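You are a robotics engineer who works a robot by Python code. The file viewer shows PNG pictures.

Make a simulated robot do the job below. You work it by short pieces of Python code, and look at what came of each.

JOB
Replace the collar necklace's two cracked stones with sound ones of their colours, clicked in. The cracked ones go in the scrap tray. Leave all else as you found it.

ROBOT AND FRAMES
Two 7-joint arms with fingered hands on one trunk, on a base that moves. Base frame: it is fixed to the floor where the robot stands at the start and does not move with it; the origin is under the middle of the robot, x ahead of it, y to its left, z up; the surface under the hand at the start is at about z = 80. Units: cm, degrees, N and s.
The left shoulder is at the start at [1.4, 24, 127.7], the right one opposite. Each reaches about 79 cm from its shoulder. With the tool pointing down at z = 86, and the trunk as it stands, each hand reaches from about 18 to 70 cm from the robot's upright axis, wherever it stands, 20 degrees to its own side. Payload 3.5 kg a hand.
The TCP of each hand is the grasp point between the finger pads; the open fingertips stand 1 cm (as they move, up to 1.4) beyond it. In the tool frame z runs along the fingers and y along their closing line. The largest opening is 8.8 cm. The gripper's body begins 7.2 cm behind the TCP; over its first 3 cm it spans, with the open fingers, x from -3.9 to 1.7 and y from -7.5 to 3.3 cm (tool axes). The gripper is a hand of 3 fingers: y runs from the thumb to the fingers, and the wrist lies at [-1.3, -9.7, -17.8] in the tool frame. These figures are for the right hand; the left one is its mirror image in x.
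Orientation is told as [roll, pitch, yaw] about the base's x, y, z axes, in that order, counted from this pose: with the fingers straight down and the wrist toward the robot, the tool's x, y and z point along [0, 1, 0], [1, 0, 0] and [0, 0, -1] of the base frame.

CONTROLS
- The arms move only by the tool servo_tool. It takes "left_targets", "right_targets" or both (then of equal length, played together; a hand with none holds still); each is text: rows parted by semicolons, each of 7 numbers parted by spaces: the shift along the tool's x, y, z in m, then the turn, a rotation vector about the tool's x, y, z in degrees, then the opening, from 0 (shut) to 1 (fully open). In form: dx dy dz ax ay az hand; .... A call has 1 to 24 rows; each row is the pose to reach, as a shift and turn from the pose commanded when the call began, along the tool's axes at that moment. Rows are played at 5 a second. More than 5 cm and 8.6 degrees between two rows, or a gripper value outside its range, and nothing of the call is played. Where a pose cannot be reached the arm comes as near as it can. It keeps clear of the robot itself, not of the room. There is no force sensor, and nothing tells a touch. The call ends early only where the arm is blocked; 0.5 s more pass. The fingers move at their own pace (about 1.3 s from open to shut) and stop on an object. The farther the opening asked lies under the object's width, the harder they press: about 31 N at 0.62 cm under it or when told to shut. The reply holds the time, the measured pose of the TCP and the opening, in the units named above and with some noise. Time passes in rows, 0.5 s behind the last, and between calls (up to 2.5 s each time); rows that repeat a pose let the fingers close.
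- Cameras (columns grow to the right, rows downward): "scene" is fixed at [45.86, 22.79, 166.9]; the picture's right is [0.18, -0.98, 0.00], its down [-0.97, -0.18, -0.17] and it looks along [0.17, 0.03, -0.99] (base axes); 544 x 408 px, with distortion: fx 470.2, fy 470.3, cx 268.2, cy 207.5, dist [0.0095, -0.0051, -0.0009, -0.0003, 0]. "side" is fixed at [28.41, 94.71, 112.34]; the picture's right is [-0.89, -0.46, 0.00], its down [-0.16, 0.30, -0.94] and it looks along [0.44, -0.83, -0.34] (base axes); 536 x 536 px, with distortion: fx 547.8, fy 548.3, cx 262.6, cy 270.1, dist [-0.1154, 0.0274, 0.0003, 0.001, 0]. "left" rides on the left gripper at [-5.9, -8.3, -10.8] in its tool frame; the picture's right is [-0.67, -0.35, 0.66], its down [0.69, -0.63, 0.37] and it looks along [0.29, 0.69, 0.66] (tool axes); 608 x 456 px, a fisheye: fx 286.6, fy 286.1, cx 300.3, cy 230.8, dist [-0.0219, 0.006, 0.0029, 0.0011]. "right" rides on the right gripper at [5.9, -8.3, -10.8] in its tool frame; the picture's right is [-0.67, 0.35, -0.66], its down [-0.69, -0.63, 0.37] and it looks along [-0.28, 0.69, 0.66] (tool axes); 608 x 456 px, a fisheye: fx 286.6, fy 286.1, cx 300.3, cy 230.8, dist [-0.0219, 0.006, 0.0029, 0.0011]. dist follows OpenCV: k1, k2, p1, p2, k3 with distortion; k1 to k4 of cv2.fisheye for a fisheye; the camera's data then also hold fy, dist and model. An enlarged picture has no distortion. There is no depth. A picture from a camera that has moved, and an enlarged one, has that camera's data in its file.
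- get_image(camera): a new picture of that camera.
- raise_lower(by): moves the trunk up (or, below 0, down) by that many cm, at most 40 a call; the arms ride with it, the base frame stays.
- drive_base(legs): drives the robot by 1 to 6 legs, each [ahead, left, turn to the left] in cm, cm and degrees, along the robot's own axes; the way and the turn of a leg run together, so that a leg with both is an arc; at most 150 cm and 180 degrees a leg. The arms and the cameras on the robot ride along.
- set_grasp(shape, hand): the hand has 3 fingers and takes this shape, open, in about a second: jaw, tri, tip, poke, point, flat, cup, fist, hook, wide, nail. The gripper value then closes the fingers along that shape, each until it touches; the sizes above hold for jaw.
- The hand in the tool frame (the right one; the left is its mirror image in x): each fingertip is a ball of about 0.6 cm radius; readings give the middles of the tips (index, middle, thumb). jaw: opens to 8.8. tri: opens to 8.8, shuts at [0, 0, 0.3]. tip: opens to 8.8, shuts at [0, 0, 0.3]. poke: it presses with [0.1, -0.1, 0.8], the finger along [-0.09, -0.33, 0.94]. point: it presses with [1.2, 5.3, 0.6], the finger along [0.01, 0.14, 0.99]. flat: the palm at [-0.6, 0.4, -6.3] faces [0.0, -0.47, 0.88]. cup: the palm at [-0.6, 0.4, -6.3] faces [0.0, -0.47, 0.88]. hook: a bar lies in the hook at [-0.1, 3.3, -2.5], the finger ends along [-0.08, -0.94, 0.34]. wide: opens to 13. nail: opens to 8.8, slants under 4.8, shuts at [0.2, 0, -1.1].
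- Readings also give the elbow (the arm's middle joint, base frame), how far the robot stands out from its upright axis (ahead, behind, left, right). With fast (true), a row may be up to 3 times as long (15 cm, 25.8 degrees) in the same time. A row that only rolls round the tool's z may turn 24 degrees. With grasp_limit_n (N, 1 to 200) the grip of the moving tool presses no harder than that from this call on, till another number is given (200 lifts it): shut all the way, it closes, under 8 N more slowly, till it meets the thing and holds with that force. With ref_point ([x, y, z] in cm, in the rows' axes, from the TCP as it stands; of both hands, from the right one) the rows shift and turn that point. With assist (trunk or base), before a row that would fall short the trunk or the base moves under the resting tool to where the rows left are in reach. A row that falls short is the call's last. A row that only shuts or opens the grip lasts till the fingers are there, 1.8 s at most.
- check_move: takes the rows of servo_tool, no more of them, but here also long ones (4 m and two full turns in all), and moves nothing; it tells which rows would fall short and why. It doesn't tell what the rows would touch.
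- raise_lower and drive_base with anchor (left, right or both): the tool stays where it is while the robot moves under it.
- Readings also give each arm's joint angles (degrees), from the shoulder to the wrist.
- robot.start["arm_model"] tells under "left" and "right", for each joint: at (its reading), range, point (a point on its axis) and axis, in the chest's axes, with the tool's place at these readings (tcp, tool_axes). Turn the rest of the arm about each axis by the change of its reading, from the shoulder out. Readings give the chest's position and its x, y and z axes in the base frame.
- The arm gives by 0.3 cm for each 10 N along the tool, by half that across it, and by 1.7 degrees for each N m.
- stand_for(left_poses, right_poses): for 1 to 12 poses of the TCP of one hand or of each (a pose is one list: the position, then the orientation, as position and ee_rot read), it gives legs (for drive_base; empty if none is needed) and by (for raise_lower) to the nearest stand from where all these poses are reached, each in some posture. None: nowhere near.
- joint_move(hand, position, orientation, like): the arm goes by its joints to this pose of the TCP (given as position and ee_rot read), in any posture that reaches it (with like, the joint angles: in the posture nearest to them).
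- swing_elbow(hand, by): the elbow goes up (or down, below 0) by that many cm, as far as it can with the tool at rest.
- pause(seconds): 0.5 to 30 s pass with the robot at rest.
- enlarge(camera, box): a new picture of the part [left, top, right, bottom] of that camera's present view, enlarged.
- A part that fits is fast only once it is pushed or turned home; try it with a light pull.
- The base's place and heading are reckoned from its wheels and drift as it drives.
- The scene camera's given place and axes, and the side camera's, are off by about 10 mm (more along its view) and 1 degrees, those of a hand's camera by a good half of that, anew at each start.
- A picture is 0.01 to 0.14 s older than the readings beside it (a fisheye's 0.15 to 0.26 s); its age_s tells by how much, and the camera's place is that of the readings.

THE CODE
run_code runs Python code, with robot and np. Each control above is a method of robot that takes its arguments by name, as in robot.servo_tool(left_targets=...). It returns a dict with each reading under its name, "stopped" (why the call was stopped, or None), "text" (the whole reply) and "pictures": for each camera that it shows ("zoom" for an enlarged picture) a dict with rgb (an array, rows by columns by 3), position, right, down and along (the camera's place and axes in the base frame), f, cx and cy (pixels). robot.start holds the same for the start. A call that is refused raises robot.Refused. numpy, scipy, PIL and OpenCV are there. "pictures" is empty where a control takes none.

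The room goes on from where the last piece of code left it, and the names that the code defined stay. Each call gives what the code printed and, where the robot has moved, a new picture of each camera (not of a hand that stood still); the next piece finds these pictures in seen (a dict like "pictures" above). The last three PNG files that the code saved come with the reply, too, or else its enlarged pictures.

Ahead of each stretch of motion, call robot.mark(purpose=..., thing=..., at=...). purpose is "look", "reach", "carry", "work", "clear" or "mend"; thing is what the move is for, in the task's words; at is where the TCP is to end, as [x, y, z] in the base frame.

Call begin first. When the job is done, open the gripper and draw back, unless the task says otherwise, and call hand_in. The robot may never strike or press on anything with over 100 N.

Request:
begin()

```text
The code runs in /workdir/runs/start0.
t: 0.0
left_position: [34.84, 43.24, 97.88]
left_ee_rot: [0.0, 0.1, 0.0]
left_width: 8.76
left_shape: jaw
left_fingertips: [[-0.48, 4.89, 0.19], [0.94, 4.99, 0.34], [0.04, -4.98, 0.08]]
left_joint angles: [-15.5, 53.5, 14.8, 122.1, 72.0, -79.8, 37.0]
left_elbow: [-2.85, 48.54, 110.51]
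right_position: [56.04, 1.13, 102.41]
right_ee_rot: [0.0, 0.1, 0.0]
right_width: 8.76
right_shape: jaw
right_fingertips: [[0.52, 4.93, 0.18], [-0.84, 5.03, 0.23], [-0.06, -4.97, 0.08]]
right_joint angles: [83.2, 25.0, -81.1, 78.9, -154.9, 82.9, -123.5]
right_elbow: [33.93, -25.88, 125.74]
trunk travel left (down, up): [-35.1, 10.3]
robot x, y, heading: [0.01, 0.36, 0.2]
stands out: [62.4, 23.0, 56.0, 32.0]
chest position: [-1.8, 0.22, 127.68]
chest axes: [[0.9995, 0.0, -0.0316], [0.0, 1.0, -0.0015], [0.0316, 0.0015, 0.9995]]
at 0 s; pictures: scene, right, left, side
```

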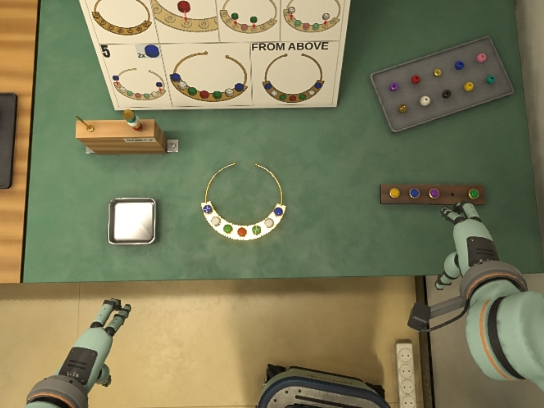

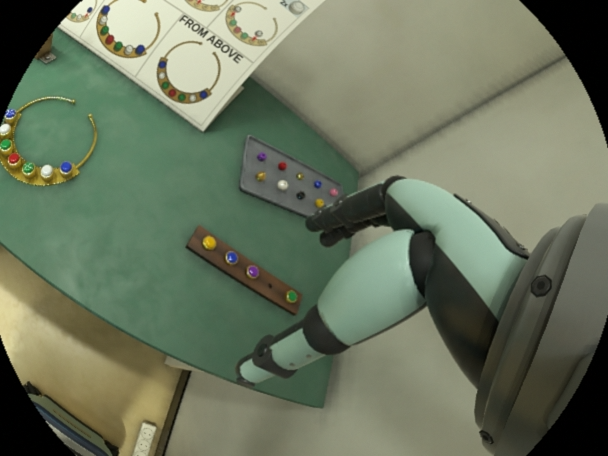

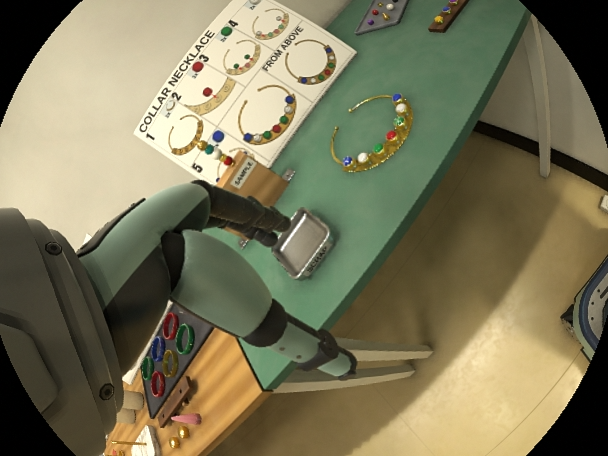

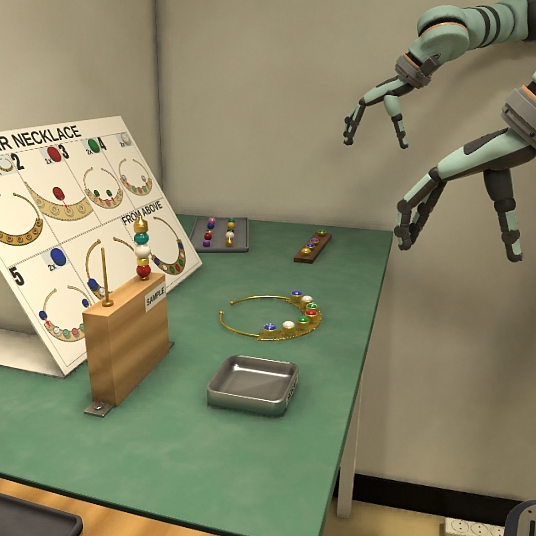

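```python
from PIL import Image
import cv2, os
print(robot.start.keys())
def save(p, name, scale=1):
    im = Image.fromarray(np.asarray(p['rgb']).astype(np.uint8))
    if scale!=1: im = im.resize((int(im.width*scale), int(im.height*scale)), Image.BICUBIC)
    im.save(name)
def info(p):
    return {k:v for k,v in p.items() if k!='rgb'}
r = robot.enlarge(camera='scene', box=[195,160,295,250])
print(r['text']); z1=r['pictures']['zoom']; print(info(z1), z1['rgb'].shape)
save(z1,'z1.png')
r = robot.enlarge(camera='scene', box=[375,150,495,240])
z2=r['pictures']['zoom']; save(z2,'z2.png')
r = robot.enlarge(camera='side', box=[215,270,335,360])
z3=r['pictures']['zoom']; save(z3,'z3.png')
```

```text
dict_keys(['stopped', 'text', 't', 'left_position', 'left_ee_rot', 'left_width', 'left_shape', 'left_fingertips', 'left_joint angles', 'left_elbow', 'right_position', 'right_ee_rot', 'right_width', 'right_shape', 'right_fingertips', 'right_joint angles', 'right_elbow', 'trunk travel left (down, up)', 'robot x, y, heading', 'stands out', 'chest position', 'chest axes', 'pictures', 'arm_model'])
4.55 times; it has an f, cx and cy of its own
{'position': array([ 45.86,  22.79, 166.9 ]), 'right': array([ 0.1812, -0.9834,  0.    ]), 'down': array([-0.9691, -0.1786, -0.17  ]), 'along': array([ 0.1672,  0.0308, -0.9854]), 'f': 2140.2, 'cx': 377.3, 'cy': 216.1, 'age_s': 0.134} (410, 544, 3)
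at 0 s; pictures: z1.png, z2.png, z3.png
```

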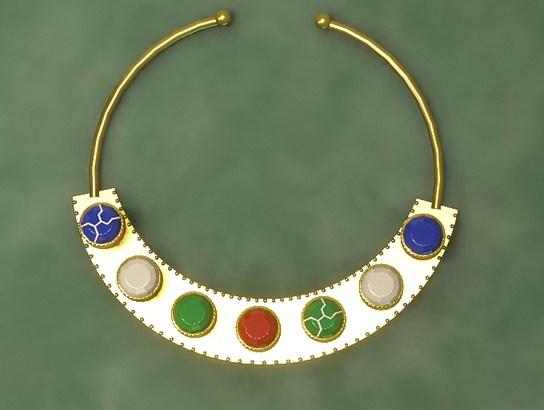

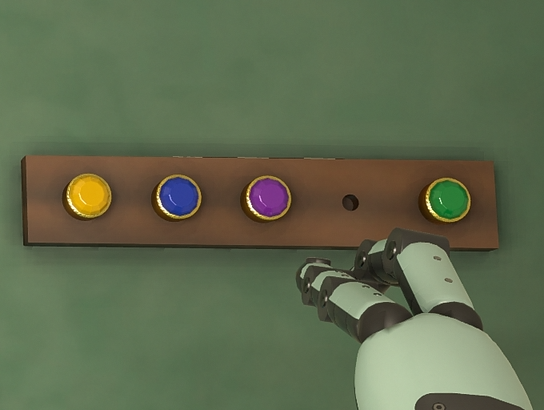

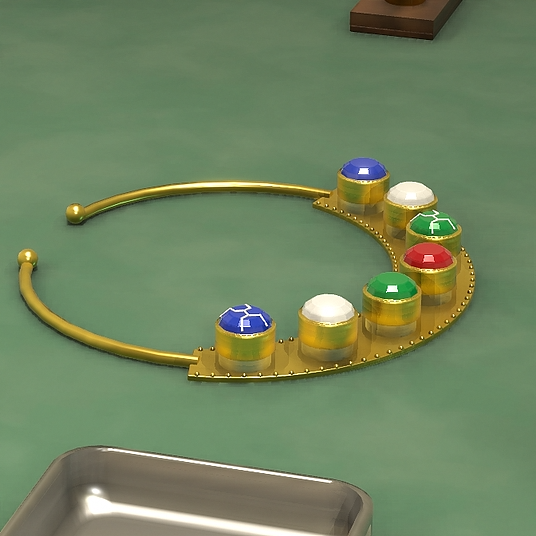

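```python
r = robot.enlarge(camera='scene', box=[80,0,230,112])
save(r['pictures']['zoom'],'z1.png',1.5)
r = robot.enlarge(camera='side', box=[0,110,210,320])
save(r['pictures']['zoom'],'z2.png',1.8)
r = robot.enlarge(camera='side', box=[270,205,360,295])
save(r['pictures']['zoom'],'z3.png',1.5)
print(robot.start['arm_model'])
```

```text
{'left': {'at': [-15.5, 53.49, 14.78, 122.14, 71.95, -79.85, 37.01], 'range': [[-66.0, 170.0], [-23.0, 147.0], [-147.0, 147.0], [2.0, 144.0], [-164.0, 164.0], [-164.0, 164.0], [-172.0, 172.0]], 'point': [[3.77, 17.11, 0.14], [3.23, 23.82, 0.22], [1.3, 31.02, -4.9], [-0.41, 48.46, -16.96], [9.13, 48.66, -16.0], [27.35, 44.22, -10.89], [30.8, 44.22, -15.18]], 'axis': [[0.0006, -0.9549, -0.297], [0.9641, 0.0794, -0.2534], [0.2144, -0.796, 0.5661], [0.0943, -0.56, -0.8231], [-0.9373, 0.2288, -0.2631], [-0.7198, -0.6914, 0.062], [-0.6268, -0.001, 0.7791]], 'slides': [False, False, False, False, False, False, False], 'tcp': [37.6, 42.97, -28.36], 'tool_axes': [[0.0003, 1.0, 0.0015], [0.9995, -0.0004, 0.0317], [0.0317, 0.0015, -0.9995]]}, 'right': {'at': [83.18, 24.97, -81.09, 78.88, -154.93, 82.86, -123.49], 'range': [[-66.0, 170.0], [-23.0, 147.0], [-147.0, 147.0], [2.0, 144.0], [-164.0, 164.0], [-164.0, 164.0], [-172.0, 172.0]], 'point': [[3.77, -17.49, 0.09], [5.74, -23.72, 1.76], [14.63, -25.2, 1.12], [35.81, -25.84, -0.82], [41.61, -18.37, -2.46], [48.18, -0.37, -5.69], [51.64, -0.36, -9.98]], 'axis': [[-0.0005, -0.9558, 0.2941], [-0.1169, -0.292, -0.9492], [0.9839, -0.164, -0.0708], [0.0946, 0.1425, 0.9853], [0.3383, 0.9262, -0.1664], [-0.2485, 0.4796, -0.8416], [0.6275, 0.0017, -0.7787]], 'slides': [False, False, False, False, False, False, False], 'tcp': [58.44, 0.94, -23.15], 'tool_axes': [[-0.0001, 1.0, 0.0021], [0.9995, 0.0, 0.0325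], [0.0325, 0.0021, -0.9995]]}}
at 0 s; pictures: z1.png, z2.png, z3.png
```

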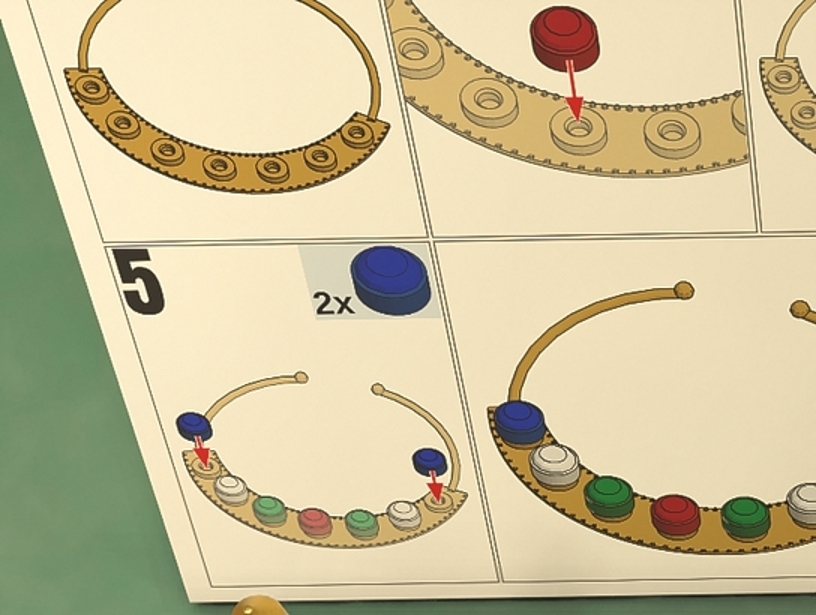

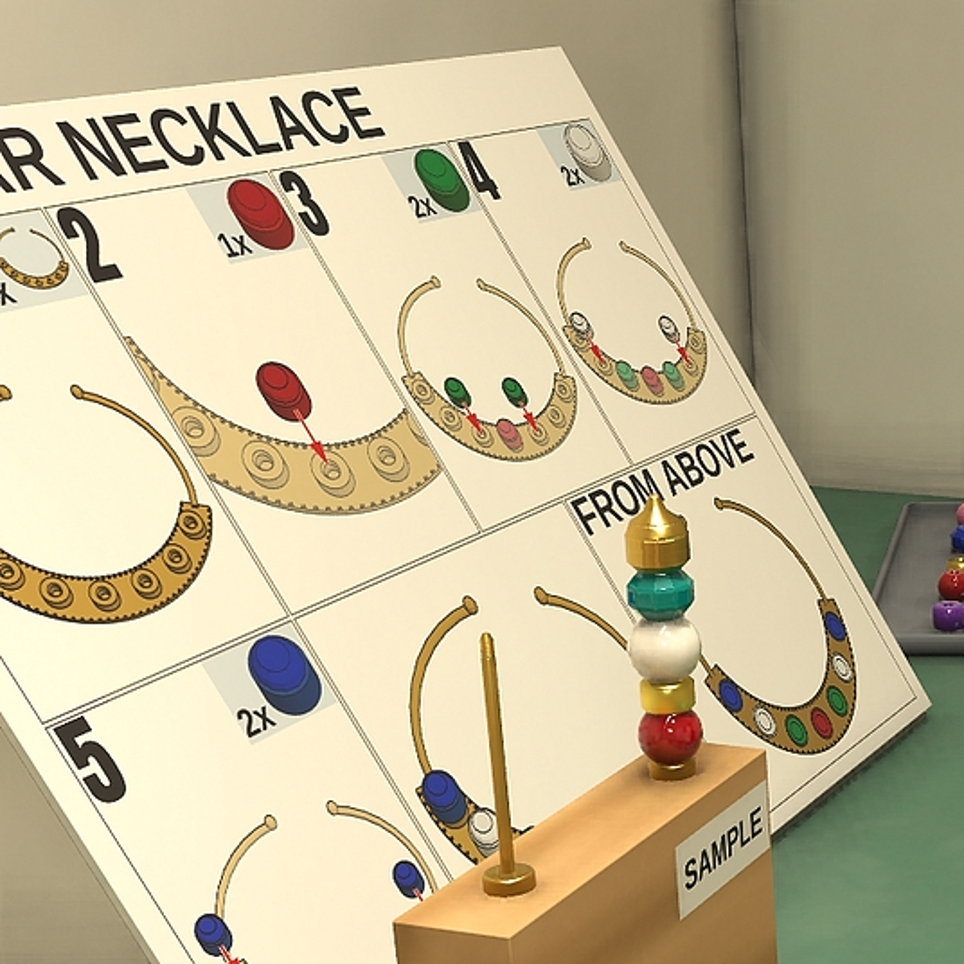

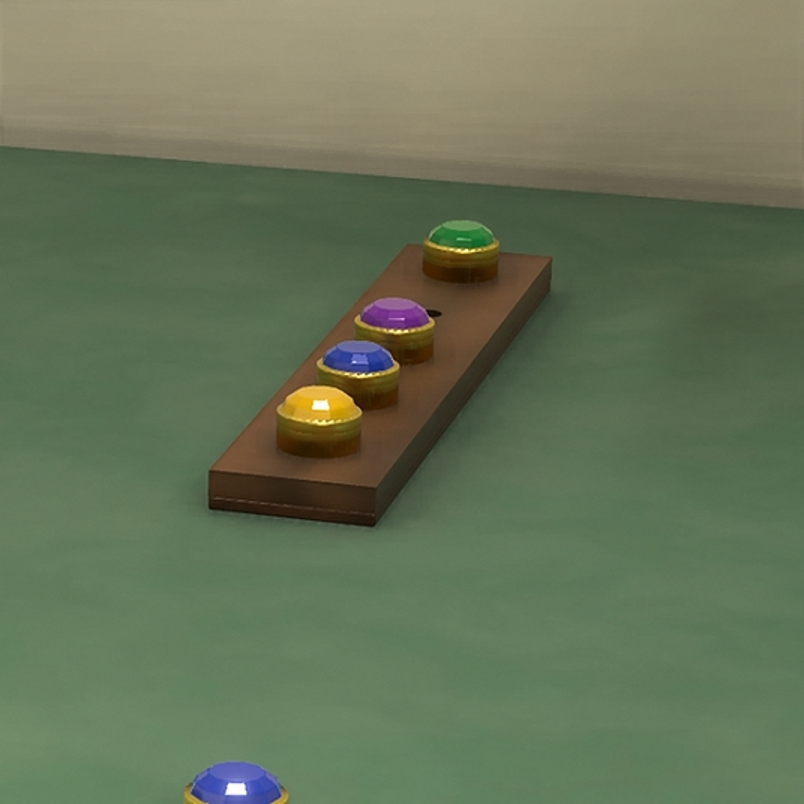

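```python
Z={}
def zoom(cam, box, name, scale=1):
    r = robot.enlarge(camera=cam, box=box)
    p = r['pictures']['zoom']; Z[name]=p
    save(p, name+'.png', scale)
    print(name, p['rgb'].shape, info(p))
    return p
zoom('right',[0,85,130,200],'r0_neck',1.5)
zoom('right',[175,215,315,325],'r0_rack',1.5)
zoom('left',[315,80,435,185],'l0_neck',1.5)
for k,p in robot.start['pictures'].items(): print(k, info(p))
```

```text
r0_neck (608, 608, 3) {'position': array([ 47.65,   7.01, 113.22]), 'right': array([ 0.349 , -0.6683,  0.6569]), 'down': array([-0.6301, -0.6862, -0.3634]), 'along': array([ 0.6936, -0.2871, -0.6606]), 'f': 300.9, 'cx': 645.2, 'cy': 645.2, 'age_s': 0.158}
r0_rack (608, 608, 3) {'position': array([ 47.65,   7.01, 113.22]), 'right': array([ 0.349 , -0.6683,  0.6569]), 'down': array([-0.6301, -0.6862, -0.3634]), 'along': array([ 0.6936, -0.2871, -0.6606]), 'f': 1117.8, 'cx': 547.9, 'cy': 130.7, 'age_s': 0.158}
l0_neck (608, 608, 3) {'position': array([ 26.77,  37.51, 108.71]), 'right': array([-0.3492, -0.671 , -0.6541]), 'down': array([-0.6308,  0.6846, -0.3654]), 'along': array([ 0.6929,  0.285 , -0.6623]), 'f': 1161.9, 'cx': -60.3, 'cy': 772.4, 'age_s': 0.206}
scene {'position': array([ 45.86,  22.79, 166.9 ]), 'right': array([ 0.1812, -0.9834,  0.    ]), 'down': array([-0.9691, -0.1786, -0.17  ]), 'along': array([ 0.1672,  0.0308, -0.9854]), 'f': 470.2, 'cx': 268.2, 'cy': 207.5, 'fy': 470.3, 'dist': array([ 0.0095, -0.0051, -0.0009, -0.0003,  0.    ]), 'model': 'radial', 'age_s': 0.134}
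right {'position': array([ 47.65,   7.01, 113.22]), 'right': array([ 0.349 , -0.6683,  0.6569]), 'down': array([-0.6301, -0.6862, -0.3634]), 'along': array([ 0.6936, -0.2871, -0.6606]), 'f': 286.6, 'cx': 300.3, 'cy': 230.8, 'fy': 286.1, 'dist': array([-0.0219,  0.006 ,  0.0029,  0.0011]), 'model': 'fisheye', 'age_s': 0.158}
left {'position': array([ 26.77,  37.51, 108.71]), 'right': array([-0.3492, -0.671 , -0.6541]), 'down': array([-0.6308,  0.6846, -0.3654]), 'along': array([ 0.6929,  0.285 , -0.6623]), 'f': 286.6, 'cx': 300.3, 'cy': 230.8, 'fy': 286.1, 'dist': array([-0.0219,  0.006 ,  0.0029,  0.0011]), 'model': 'fisheye', 'age_s': 0.206}
side {'position': array([ 28.41,  94.71, 112.34]), 'right': array([-0.8865, -0.4628,  0.    ]), 'down': array([-0.1554,  0.2976, -0.9419]), 'along': array([ 0.436 , -0.835 , -0.3358]), 'f': 547.8, 'cx': 262.6, 'cy': 270.1, 'fy': 548.3, 'dist': array([-0.1154,  0.0274,  0.0003,  0.001 ,  0.    ]), 'model': 'radial', 'age_s': 0.14}
at 0 s; pictures: r0_neck.png, r0_rack.png, l0_neck.png
```

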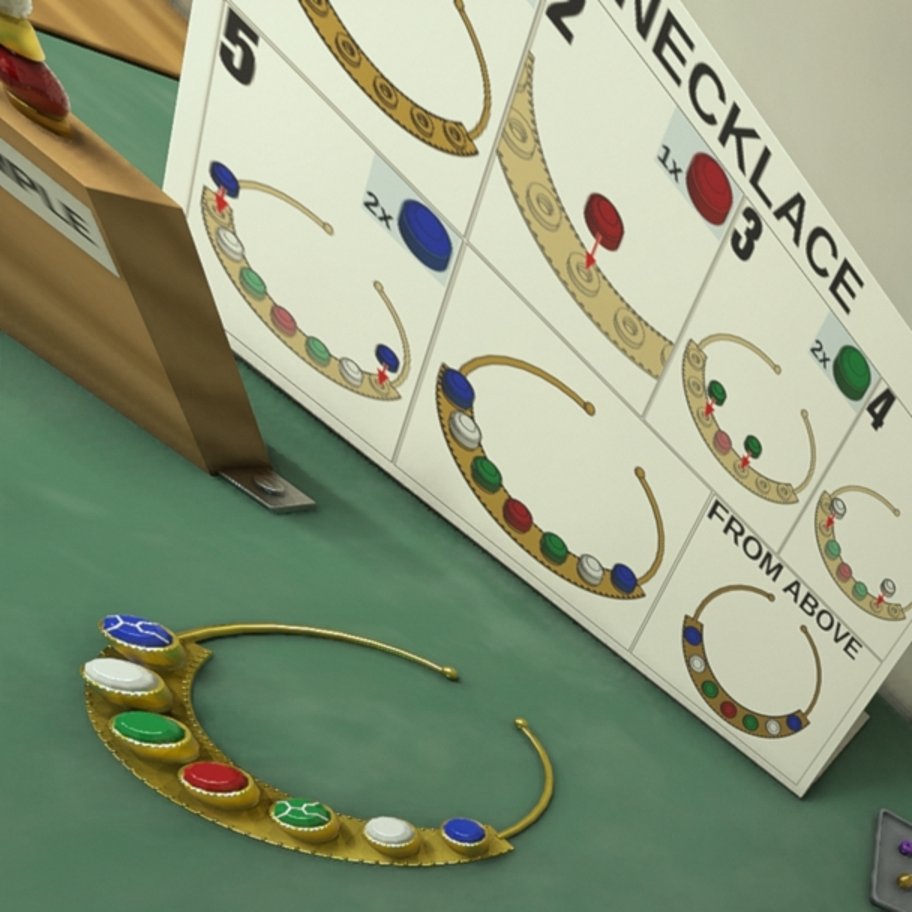

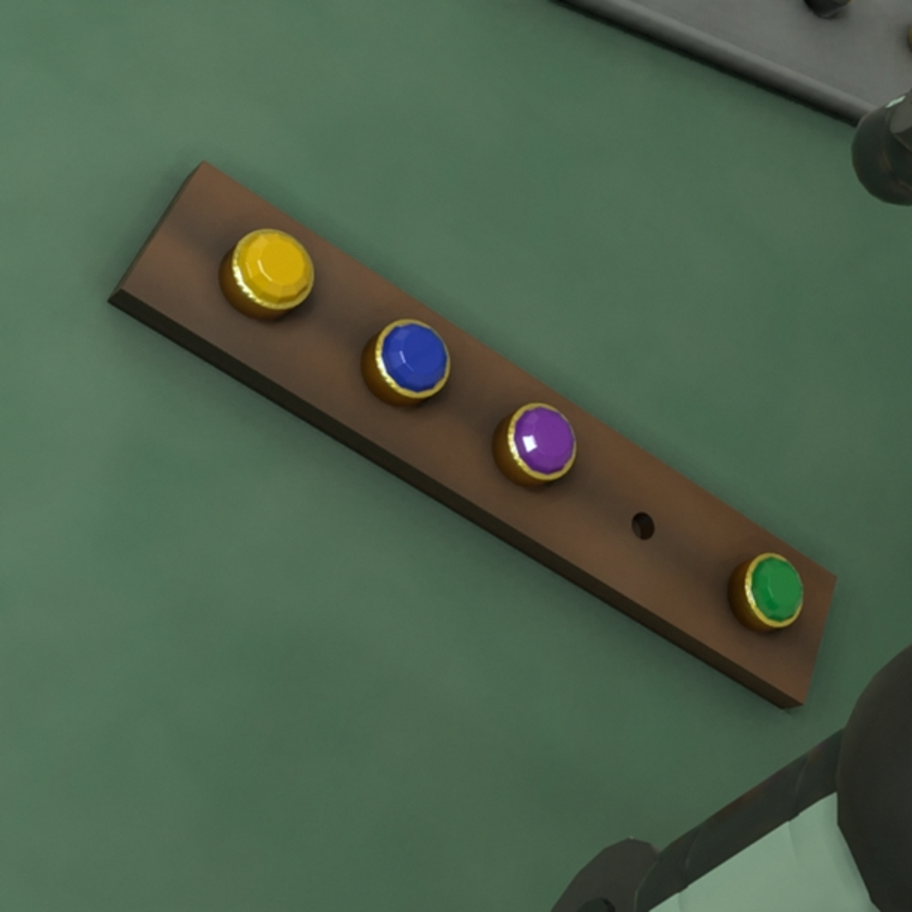

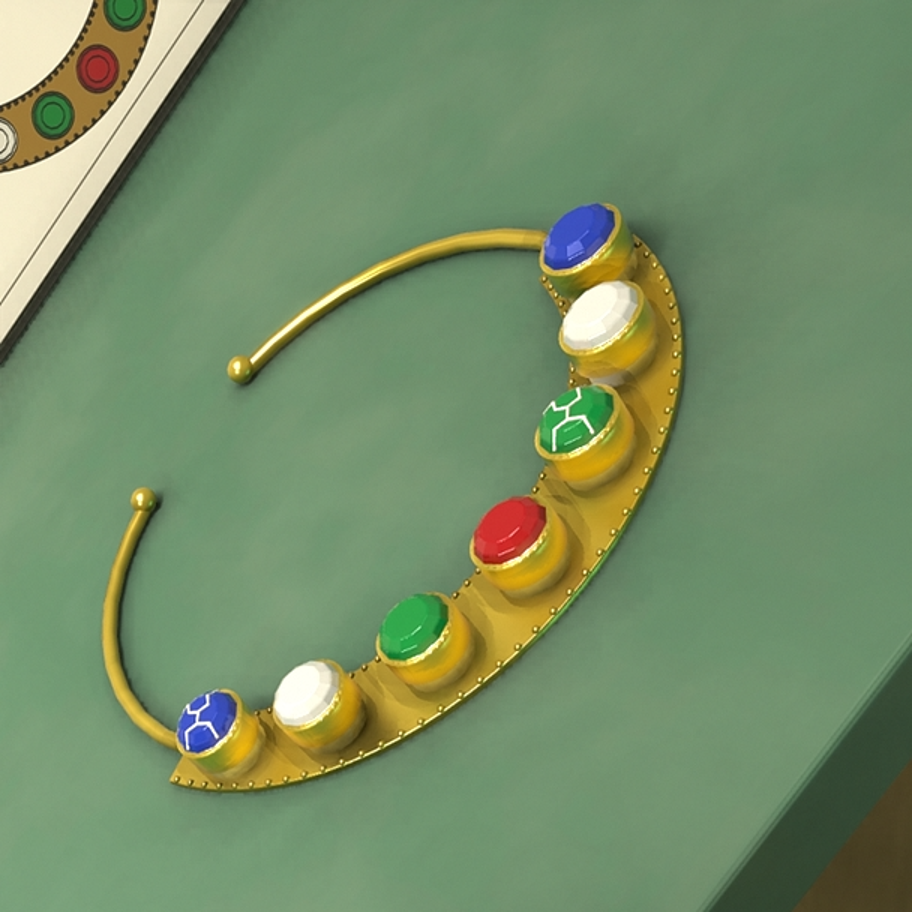

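```python
zoom('scene',[198,175,289,243],'s0_neck',2)
zoom('side',[245,270,335,360],'d0_neck',2)
zoom('scene',[375,160,490,230],'s0_rack',2)
```

```text
s0_neck (410, 544, 3) {'position': array([ 45.86,  22.79, 166.9 ]), 'right': array([ 0.1812, -0.9834,  0.    ]), 'down': array([-0.9691, -0.1786, -0.17  ]), 'along': array([ 0.1672,  0.0308, -0.9854]), 'f': 2809.3, 'cx': 419.3, 'cy': 195.7, 'age_s': 0.134}
d0_neck (536, 536, 3) {'position': array([ 28.41,  94.71, 112.34]), 'right': array([-0.8865, -0.4628,  0.    ]), 'down': array([-0.1554,  0.2976, -0.9419]), 'along': array([ 0.436 , -0.835 , -0.3358]), 'f': 3248.1, 'cx': 104.5, 'cy': 0.7, 'age_s': 0.14}
s0_rack (410, 544, 3) {'position': array([ 45.86,  22.79, 166.9 ]), 'right': array([ 0.1812, -0.9834,  0.    ]), 'down': array([-0.9691, -0.1786, -0.17  ]), 'along': array([ 0.1672,  0.0308, -0.9854]), 'f': 2229.0, 'cx': -506.1, 'cy': 263.6, 'age_s': 0.134}
at 0 s; pictures: s0_neck.png, d0_neck.png, s0_rack.png
```

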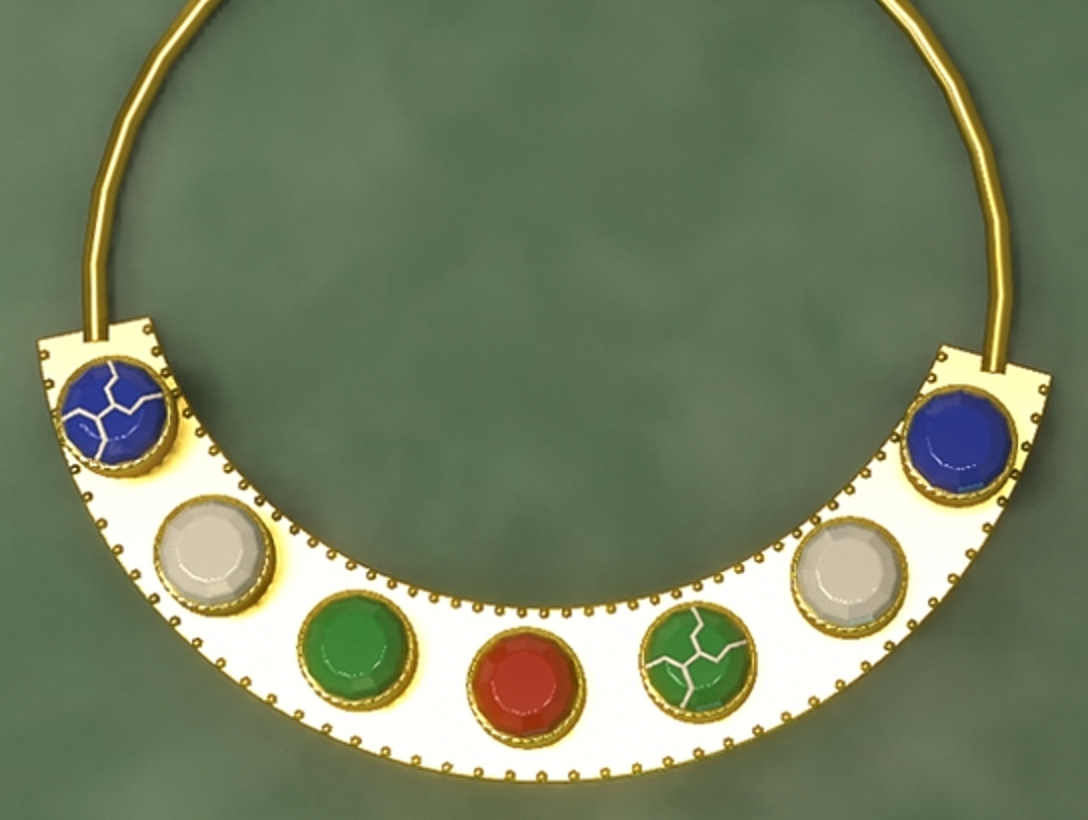

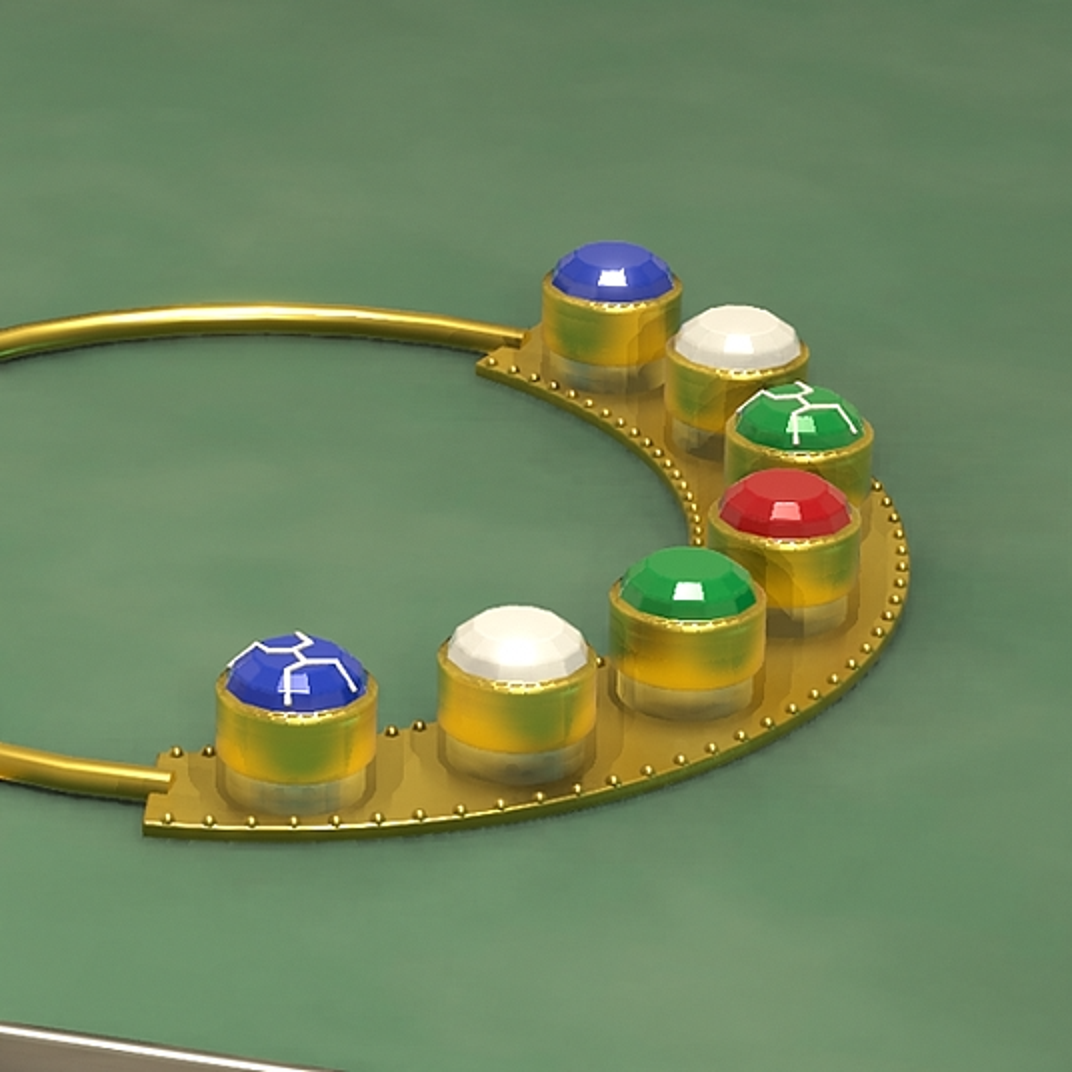

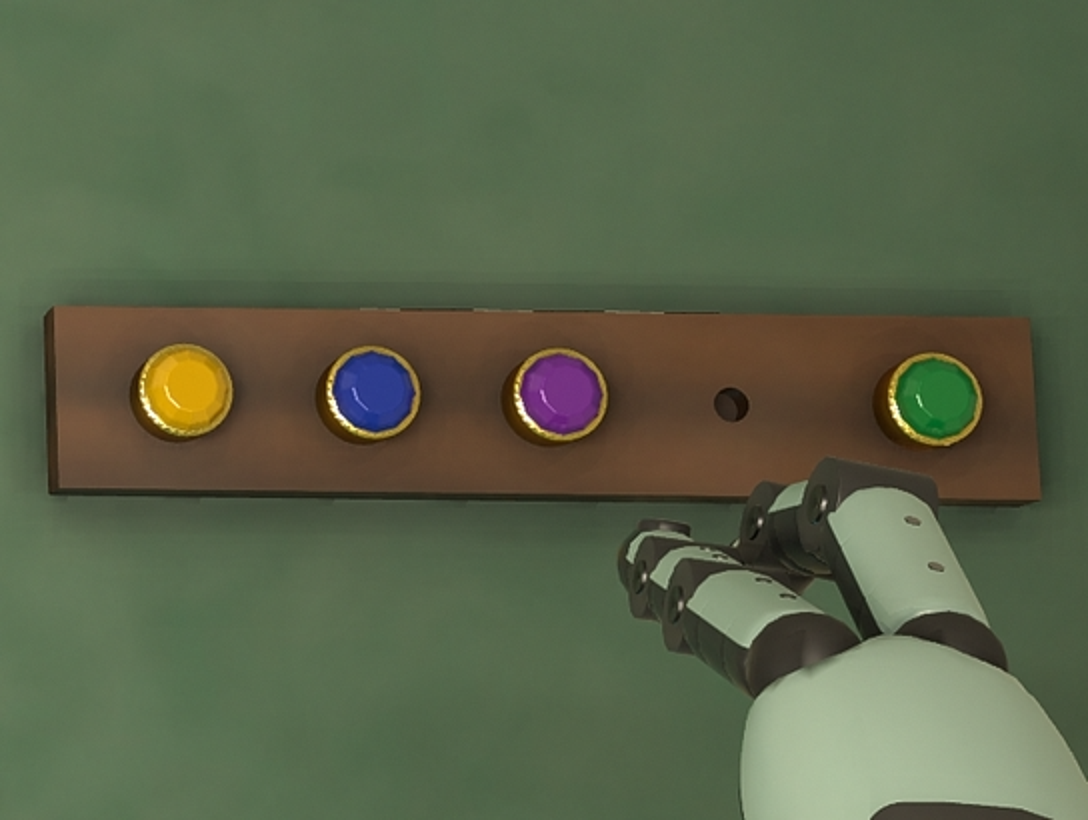

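```python
from scipy.spatial.transform import Rotation as Rot
from scipy.optimize import least_squares
np.set_printoptions(precision=2, suppress=True, linewidth=160)
def camR(p):
    R=np.array([p['right'],p['down'],p['along']],float).T
    U,_,Vt=np.linalg.svd(R); return U@Vt
def proj_cam(p,Xc):
    Xc=np.atleast_2d(Xc)
    m=p.get('model')
    if m=='fisheye':
        r=np.hypot(Xc[:,0],Xc[:,1]); th=np.arctan2(r,Xc[:,2]); k=p['dist']
        td=th*(1+k[0]*th**2+k[1]*th**4+k[2]*th**6+k[3]*th**8)
        s=td/np.maximum(r,1e-9)
        return np.c_[p['f']*Xc[:,0]*s+p['cx'],p['fy']*Xc[:,1]*s+p['cy']]
    x=Xc[:,0]/Xc[:,2]; y=Xc[:,1]/Xc[:,2]
    if m=='radial':
        k=p['dist']; r2=x*x+y*y; d=1+k[0]*r2+k[1]*r2**2+k[4]*r2**3
        x,y=x*d+2*k[2]*x*y+k[3]*(r2+2*x*x), y*d+k[2]*(r2+2*y*y)+2*k[3]*x*y
    return np.c_[p['f']*x+p['cx'],p.get('fy',p['f'])*y+p['cy']]
CAL={c:np.zeros(6) for c in ['scene','side','left','right']}   # offsets in the camera's own frame: t(cm), r(deg)
def campose(p,cam,cal=None):
    c=(cal or CAL)[cam]; R=camR(p)
    return np.array(p['position'])+R@c[:3], R@Rot.from_rotvec(np.radians(c[3:])).as_matrix()
def proj(p,cam,X,cal=None):
    C,R=campose(p,cam,cal); return proj_cam(p,(np.atleast_2d(X)-C)@R)
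def ray(p,cam,uv,cal=None):
    C,R=campose(p,cam,cal)
    if p.get('model'):
        s=least_squares(lambda a: proj_cam(p,np.array([a[0],a[1],1.]))[0]-uv,[0,0]).x
    else: s=[(uv[0]-p['cx'])/p['f'],(uv[1]-p['cy'])/p['f']]
    d=R@np.array([s[0],s[1],1.]); return C,d/np.linalg.norm(d)
def onz(p,cam,uv,z,cal=None):
    C,d=ray(p,cam,np.array(uv,float),cal); return C+d*(z-C[2])/d[2]
def unsc(uv,s): return (np.array(uv,float)+0.5)/s-0.5
OBS=[]
def add(name,cam,s,d):
    for k,uv in d.items(): OBS.append((name,cam,k,unsc(uv,s)))
add('s0_neck','scene',2,dict(B1=(112,408),W1=(208,546),G1=(354,644),R=(524,680),G2=(697,654),W2=(850,570),B2=(961,440),cLo=(37,340),cLi=(148,318),cRi=(944,345),cRo=(1053,375)))
add('d0_neck','side',2,dict(B1=(297,655),W1=(518,623),G1=(688,564),R=(785,486),G2=(800,401),W2=(737,321),B2=(613,256),cLo=(144,823),cLi=(159,755),cRi=(476,366)))
add('l0_neck','left',1.5,dict(B1=(203,717),W1=(303,690),G1=(411,622),R=(506,527),G2=(572,416),W2=(598,311),B2=(576,235),bL=(143,499),bR=(239,369),cLo=(169,782)))
add('r0_neck','right',1.5,dict(B1=(135,628),W1=(118,673),G1=(147,725),R=(213,774),G2=(301,811),W2=(389,829),B2=(463,828),bL=(451,673),bR=(520,723),cRo=(513,848)))
Z['s0_all']=z1; Z['d0_all']=z3
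add('s0_all','scene',1,dict(bL=(222.5,17),bR=(323,21.5)))
add('d0_all','side',1,dict(bL=(27,258),bR=(75,213)))
add('s0_rack','scene',2,dict(sY=(189,387),sB=(377,390),sP=(564,393),sG=(940,398),hole=(731,404),k1=(54,306),k2=(59,488),k3=(1029,318),k4=(1041,499)))
add('r0_rack','right',1.5,dict(sY=(276,264),sB=(417,354),sP=(547,438),sG=(779,590),hole=(643,525),k1=(205,161),k2=(119,288),k3=(837,576),k4=(803,704)))
r = robot.enlarge(camera='side', box=[270,205,360,295]); Z['d0_rack']=r['pictures']['zoom']
add('d0_rack','side',1.5,dict(sY=(319,394),sB=(358,349),sP=(394,305),sG=(461,227),k1=(209,471),k2=(376,488),k3=(408,244),k4=(552,257)))
def BA(OBS,fixed={},extra=None,sig=1.0,X0={},verbose=True):
    names=sorted({o[2] for o in OBS if o[2] not in fixed}); cams=['scene','side','left','right']
    def unpack(x):
        cal={c:x[6*i:6*i+6] for i,c in enumerate(cams)}
        P={n:x[24+3*i:27+3*i] for i,n in enumerate(names)}; P.update(fixed); return cal,P
    def res(x):
        cal,P=unpack(x); out=[]
        for nm,c,k,uv in OBS: out+=list((proj(Z[nm],c,P[k],cal)[0]-uv)/sig)
        for c in cams:
            s=(0.7,0.7) if c in('scene','side') else (0.35,0.35)
            out+=list(cal[c][:3]/s[0])+list(cal[c][3:]/s[1])
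        if extra: out+=list(extra(cal,P))
        return np.array(out)
    x0=np.r_[np.concatenate([CAL[c] for c in cams]),np.concatenate([X0.get(n,[58,20,81]) for n in names])]
    s=least_squares(res,x0,loss='soft_l1',f_scale=2)
    cal,P=unpack(s.x)
    if verbose:
        print('rms',np.sqrt(np.mean(s.fun[:2*len(OBS)]**2)))
        for i,o in enumerate(OBS):
            e=s.fun[2*i:2*i+2]
            if np.hypot(*e)>2.5: print('  big',o[:3],e)
    return cal,P
ST=['B1','W1','G1','R','G2','W2','B2']
def flat(cal,P):
    z=np.array([P[k][2] for k in ST]); z2=np.array([P[k][2] for k in['sY','sB','sP','sG']]); z3=np.array([P[k][2] for k in['k1','k2','k3','k4']])
    return np.r_[(z-z.mean())/0.02,(z2-z2.mean())/0.02,(z3-z3.mean())/0.02]
cal,P=BA(OBS,extra=flat)
for c in cal: print(c,cal[c])
for k in P: print(k,P[k])
CAL.update(cal)
S=robot.start['pictures']
for uv in [(108,198),(157,198),(108,245),(157,245),(133,221)]: print('tray',onz(S['scene'],'scene',uv,82))
for uv in [(25,282),(270,279),(540,275)]: print('edge',onz(S['scene'],'scene',uv,80))
for uv in [(114,110),(338,105)]: print('card',onz(S['scene'],'scene',uv,80))
for uv in [(75,120),(155,120),(75,137),(157,138)]: print('block',onz(S['scene'],'scene',uv,89))
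```

```text
rms 0.42214172713336123
scene [-0.96  0.    1.53  0.2   0.25 -0.22]
side [-0.37  0.56 -0.44  0.5  -0.22 -0.06]
left [ 0.26 -0.11 -0.53  0.15  0.21  0.42]
right [ 0.24 -0.26  0.09  0.13 -0.69  0.27]
B1 [58.25 36.85 81.52]
B2 [60.16 24.17 81.52]
G1 [55.42 32.54 81.51]
G2 [56.2  27.45 81.51]
R [55.33 29.94 81.51]
W1 [56.43 34.98 81.52]
W2 [57.89 25.42 81.51]
bL [67.75 33.86 80.17]
bR [68.34 29.82 80.18]
cLi [59.99 36.86 79.91]
cLo [59.32 38.47 79.93]
cRi [61.85 24.67 79.87]
cRo [61.64 22.93 80.12]
hole [69.33 -6.69 80.76]
k1 [68.85  6.48 80.64]
k2 [65.29  5.9  80.64]
k3 [ 72.14 -12.26  80.65]
k4 [ 68.6  -12.86  80.64]
sB [68.05  0.42 81.83]
sG [ 69.89 -10.24  81.82]
sP [68.67 -3.13 81.83]
sY [67.42  3.98 81.83]
tray [56.81 54.76 82.  ]
tray [58.44 46.1  82.  ]
tray [48.57 52.71 82.  ]
tray [50.16 44.2  82.  ]
tray [53.56 49.37 82.  ]
edge [39.47 66.3  80.  ]
edge [48.04 23.41 80.  ]
edge [ 57.71 -24.24  80.  ]
card [73.9 58.5 80. ]
card [82.88 16.65 80.  ]
block [67.97 60.89 89.  ]
block [70.51 47.59 89.  ]
block [65.05 60.13 89.  ]
block [67.47 46.54 89.  ]
at 0 s; pictures: 014_zoom.png
```

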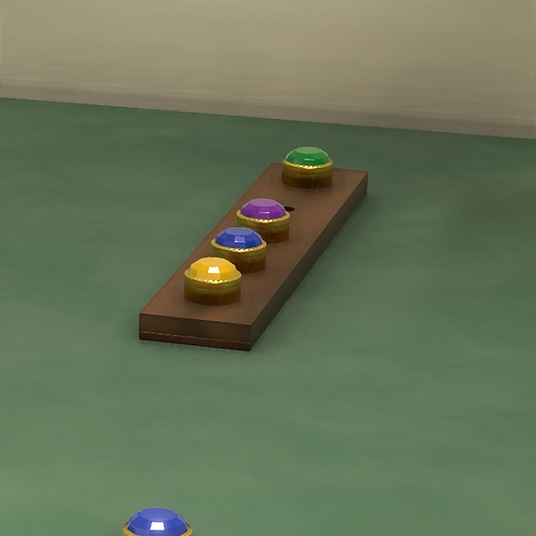

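```python
R0=np.array([[0,1,0],[1,0,0],[0,0,-1.]]).T
def rot(rpy): return Rot.from_euler('xyz',rpy,degrees=True).as_matrix()@R0
def rpy_of(R): return Rot.from_matrix(R@R0.T).as_euler('xyz',degrees=True)
def tips(st,h): return np.array(st[h+'_position'])+np.array(st[h+'_fingertips'])@rot(st[h+'_ee_rot']).T
def overlay(p,cam,pts,name,scale=1.5,rad=0.6,col=(255,0,0)):
    im=np.ascontiguousarray(np.array(Image.fromarray(p['rgb'].astype(np.uint8)).resize((int(p['rgb'].shape[1]*scale),int(p['rgb'].shape[0]*scale)),Image.BICUBIC)))
    C,R=campose(p,cam)
    for X in np.atleast_2d(pts):
        d=X-C; d/=np.linalg.norm(d); a=np.cross(d,[0.3,0.2,1]); a/=np.linalg.norm(a); b=np.cross(d,a)
        if d@R[:,2]<0.05: continue
        t=np.linspace(0,2*np.pi,36)
        uv=(proj(p,cam,X+rad*(np.outer(np.cos(t),a)+np.outer(np.sin(t),b)))+0.5)*scale-0.5
        for q in uv: cv2.circle(im,(int(round(q[0])),int(round(q[1]))),1,col,-1)
        q=(proj(p,cam,X)[0]+0.5)*scale-0.5; cv2.drawMarker(im,(int(round(q[0])),int(round(q[1]))),col,cv2.MARKER_CROSS,8,1)
    Image.fromarray(im).save(name)
st=robot.start
def ez(cam,box,name):
    r = robot.enlarge(camera=cam, box=[int(b) for b in box]); Z[name]=r['pictures']['zoom']; return Z[name]
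p=ez('side',[325,70,425,170],'d0_rt'); overlay(p,'side',tips(st,'right'),'a.png')
p=ez('side',[385,150,535,300],'d0_lt'); overlay(p,'side',tips(st,'left'),'b.png')
p=ez('right',[220,170,420,400],'r0_rt'); overlay(p,'right',tips(st,'right'),'c.png')
```

```text
at 0 s; pictures: a.png, b.png, c.png
```

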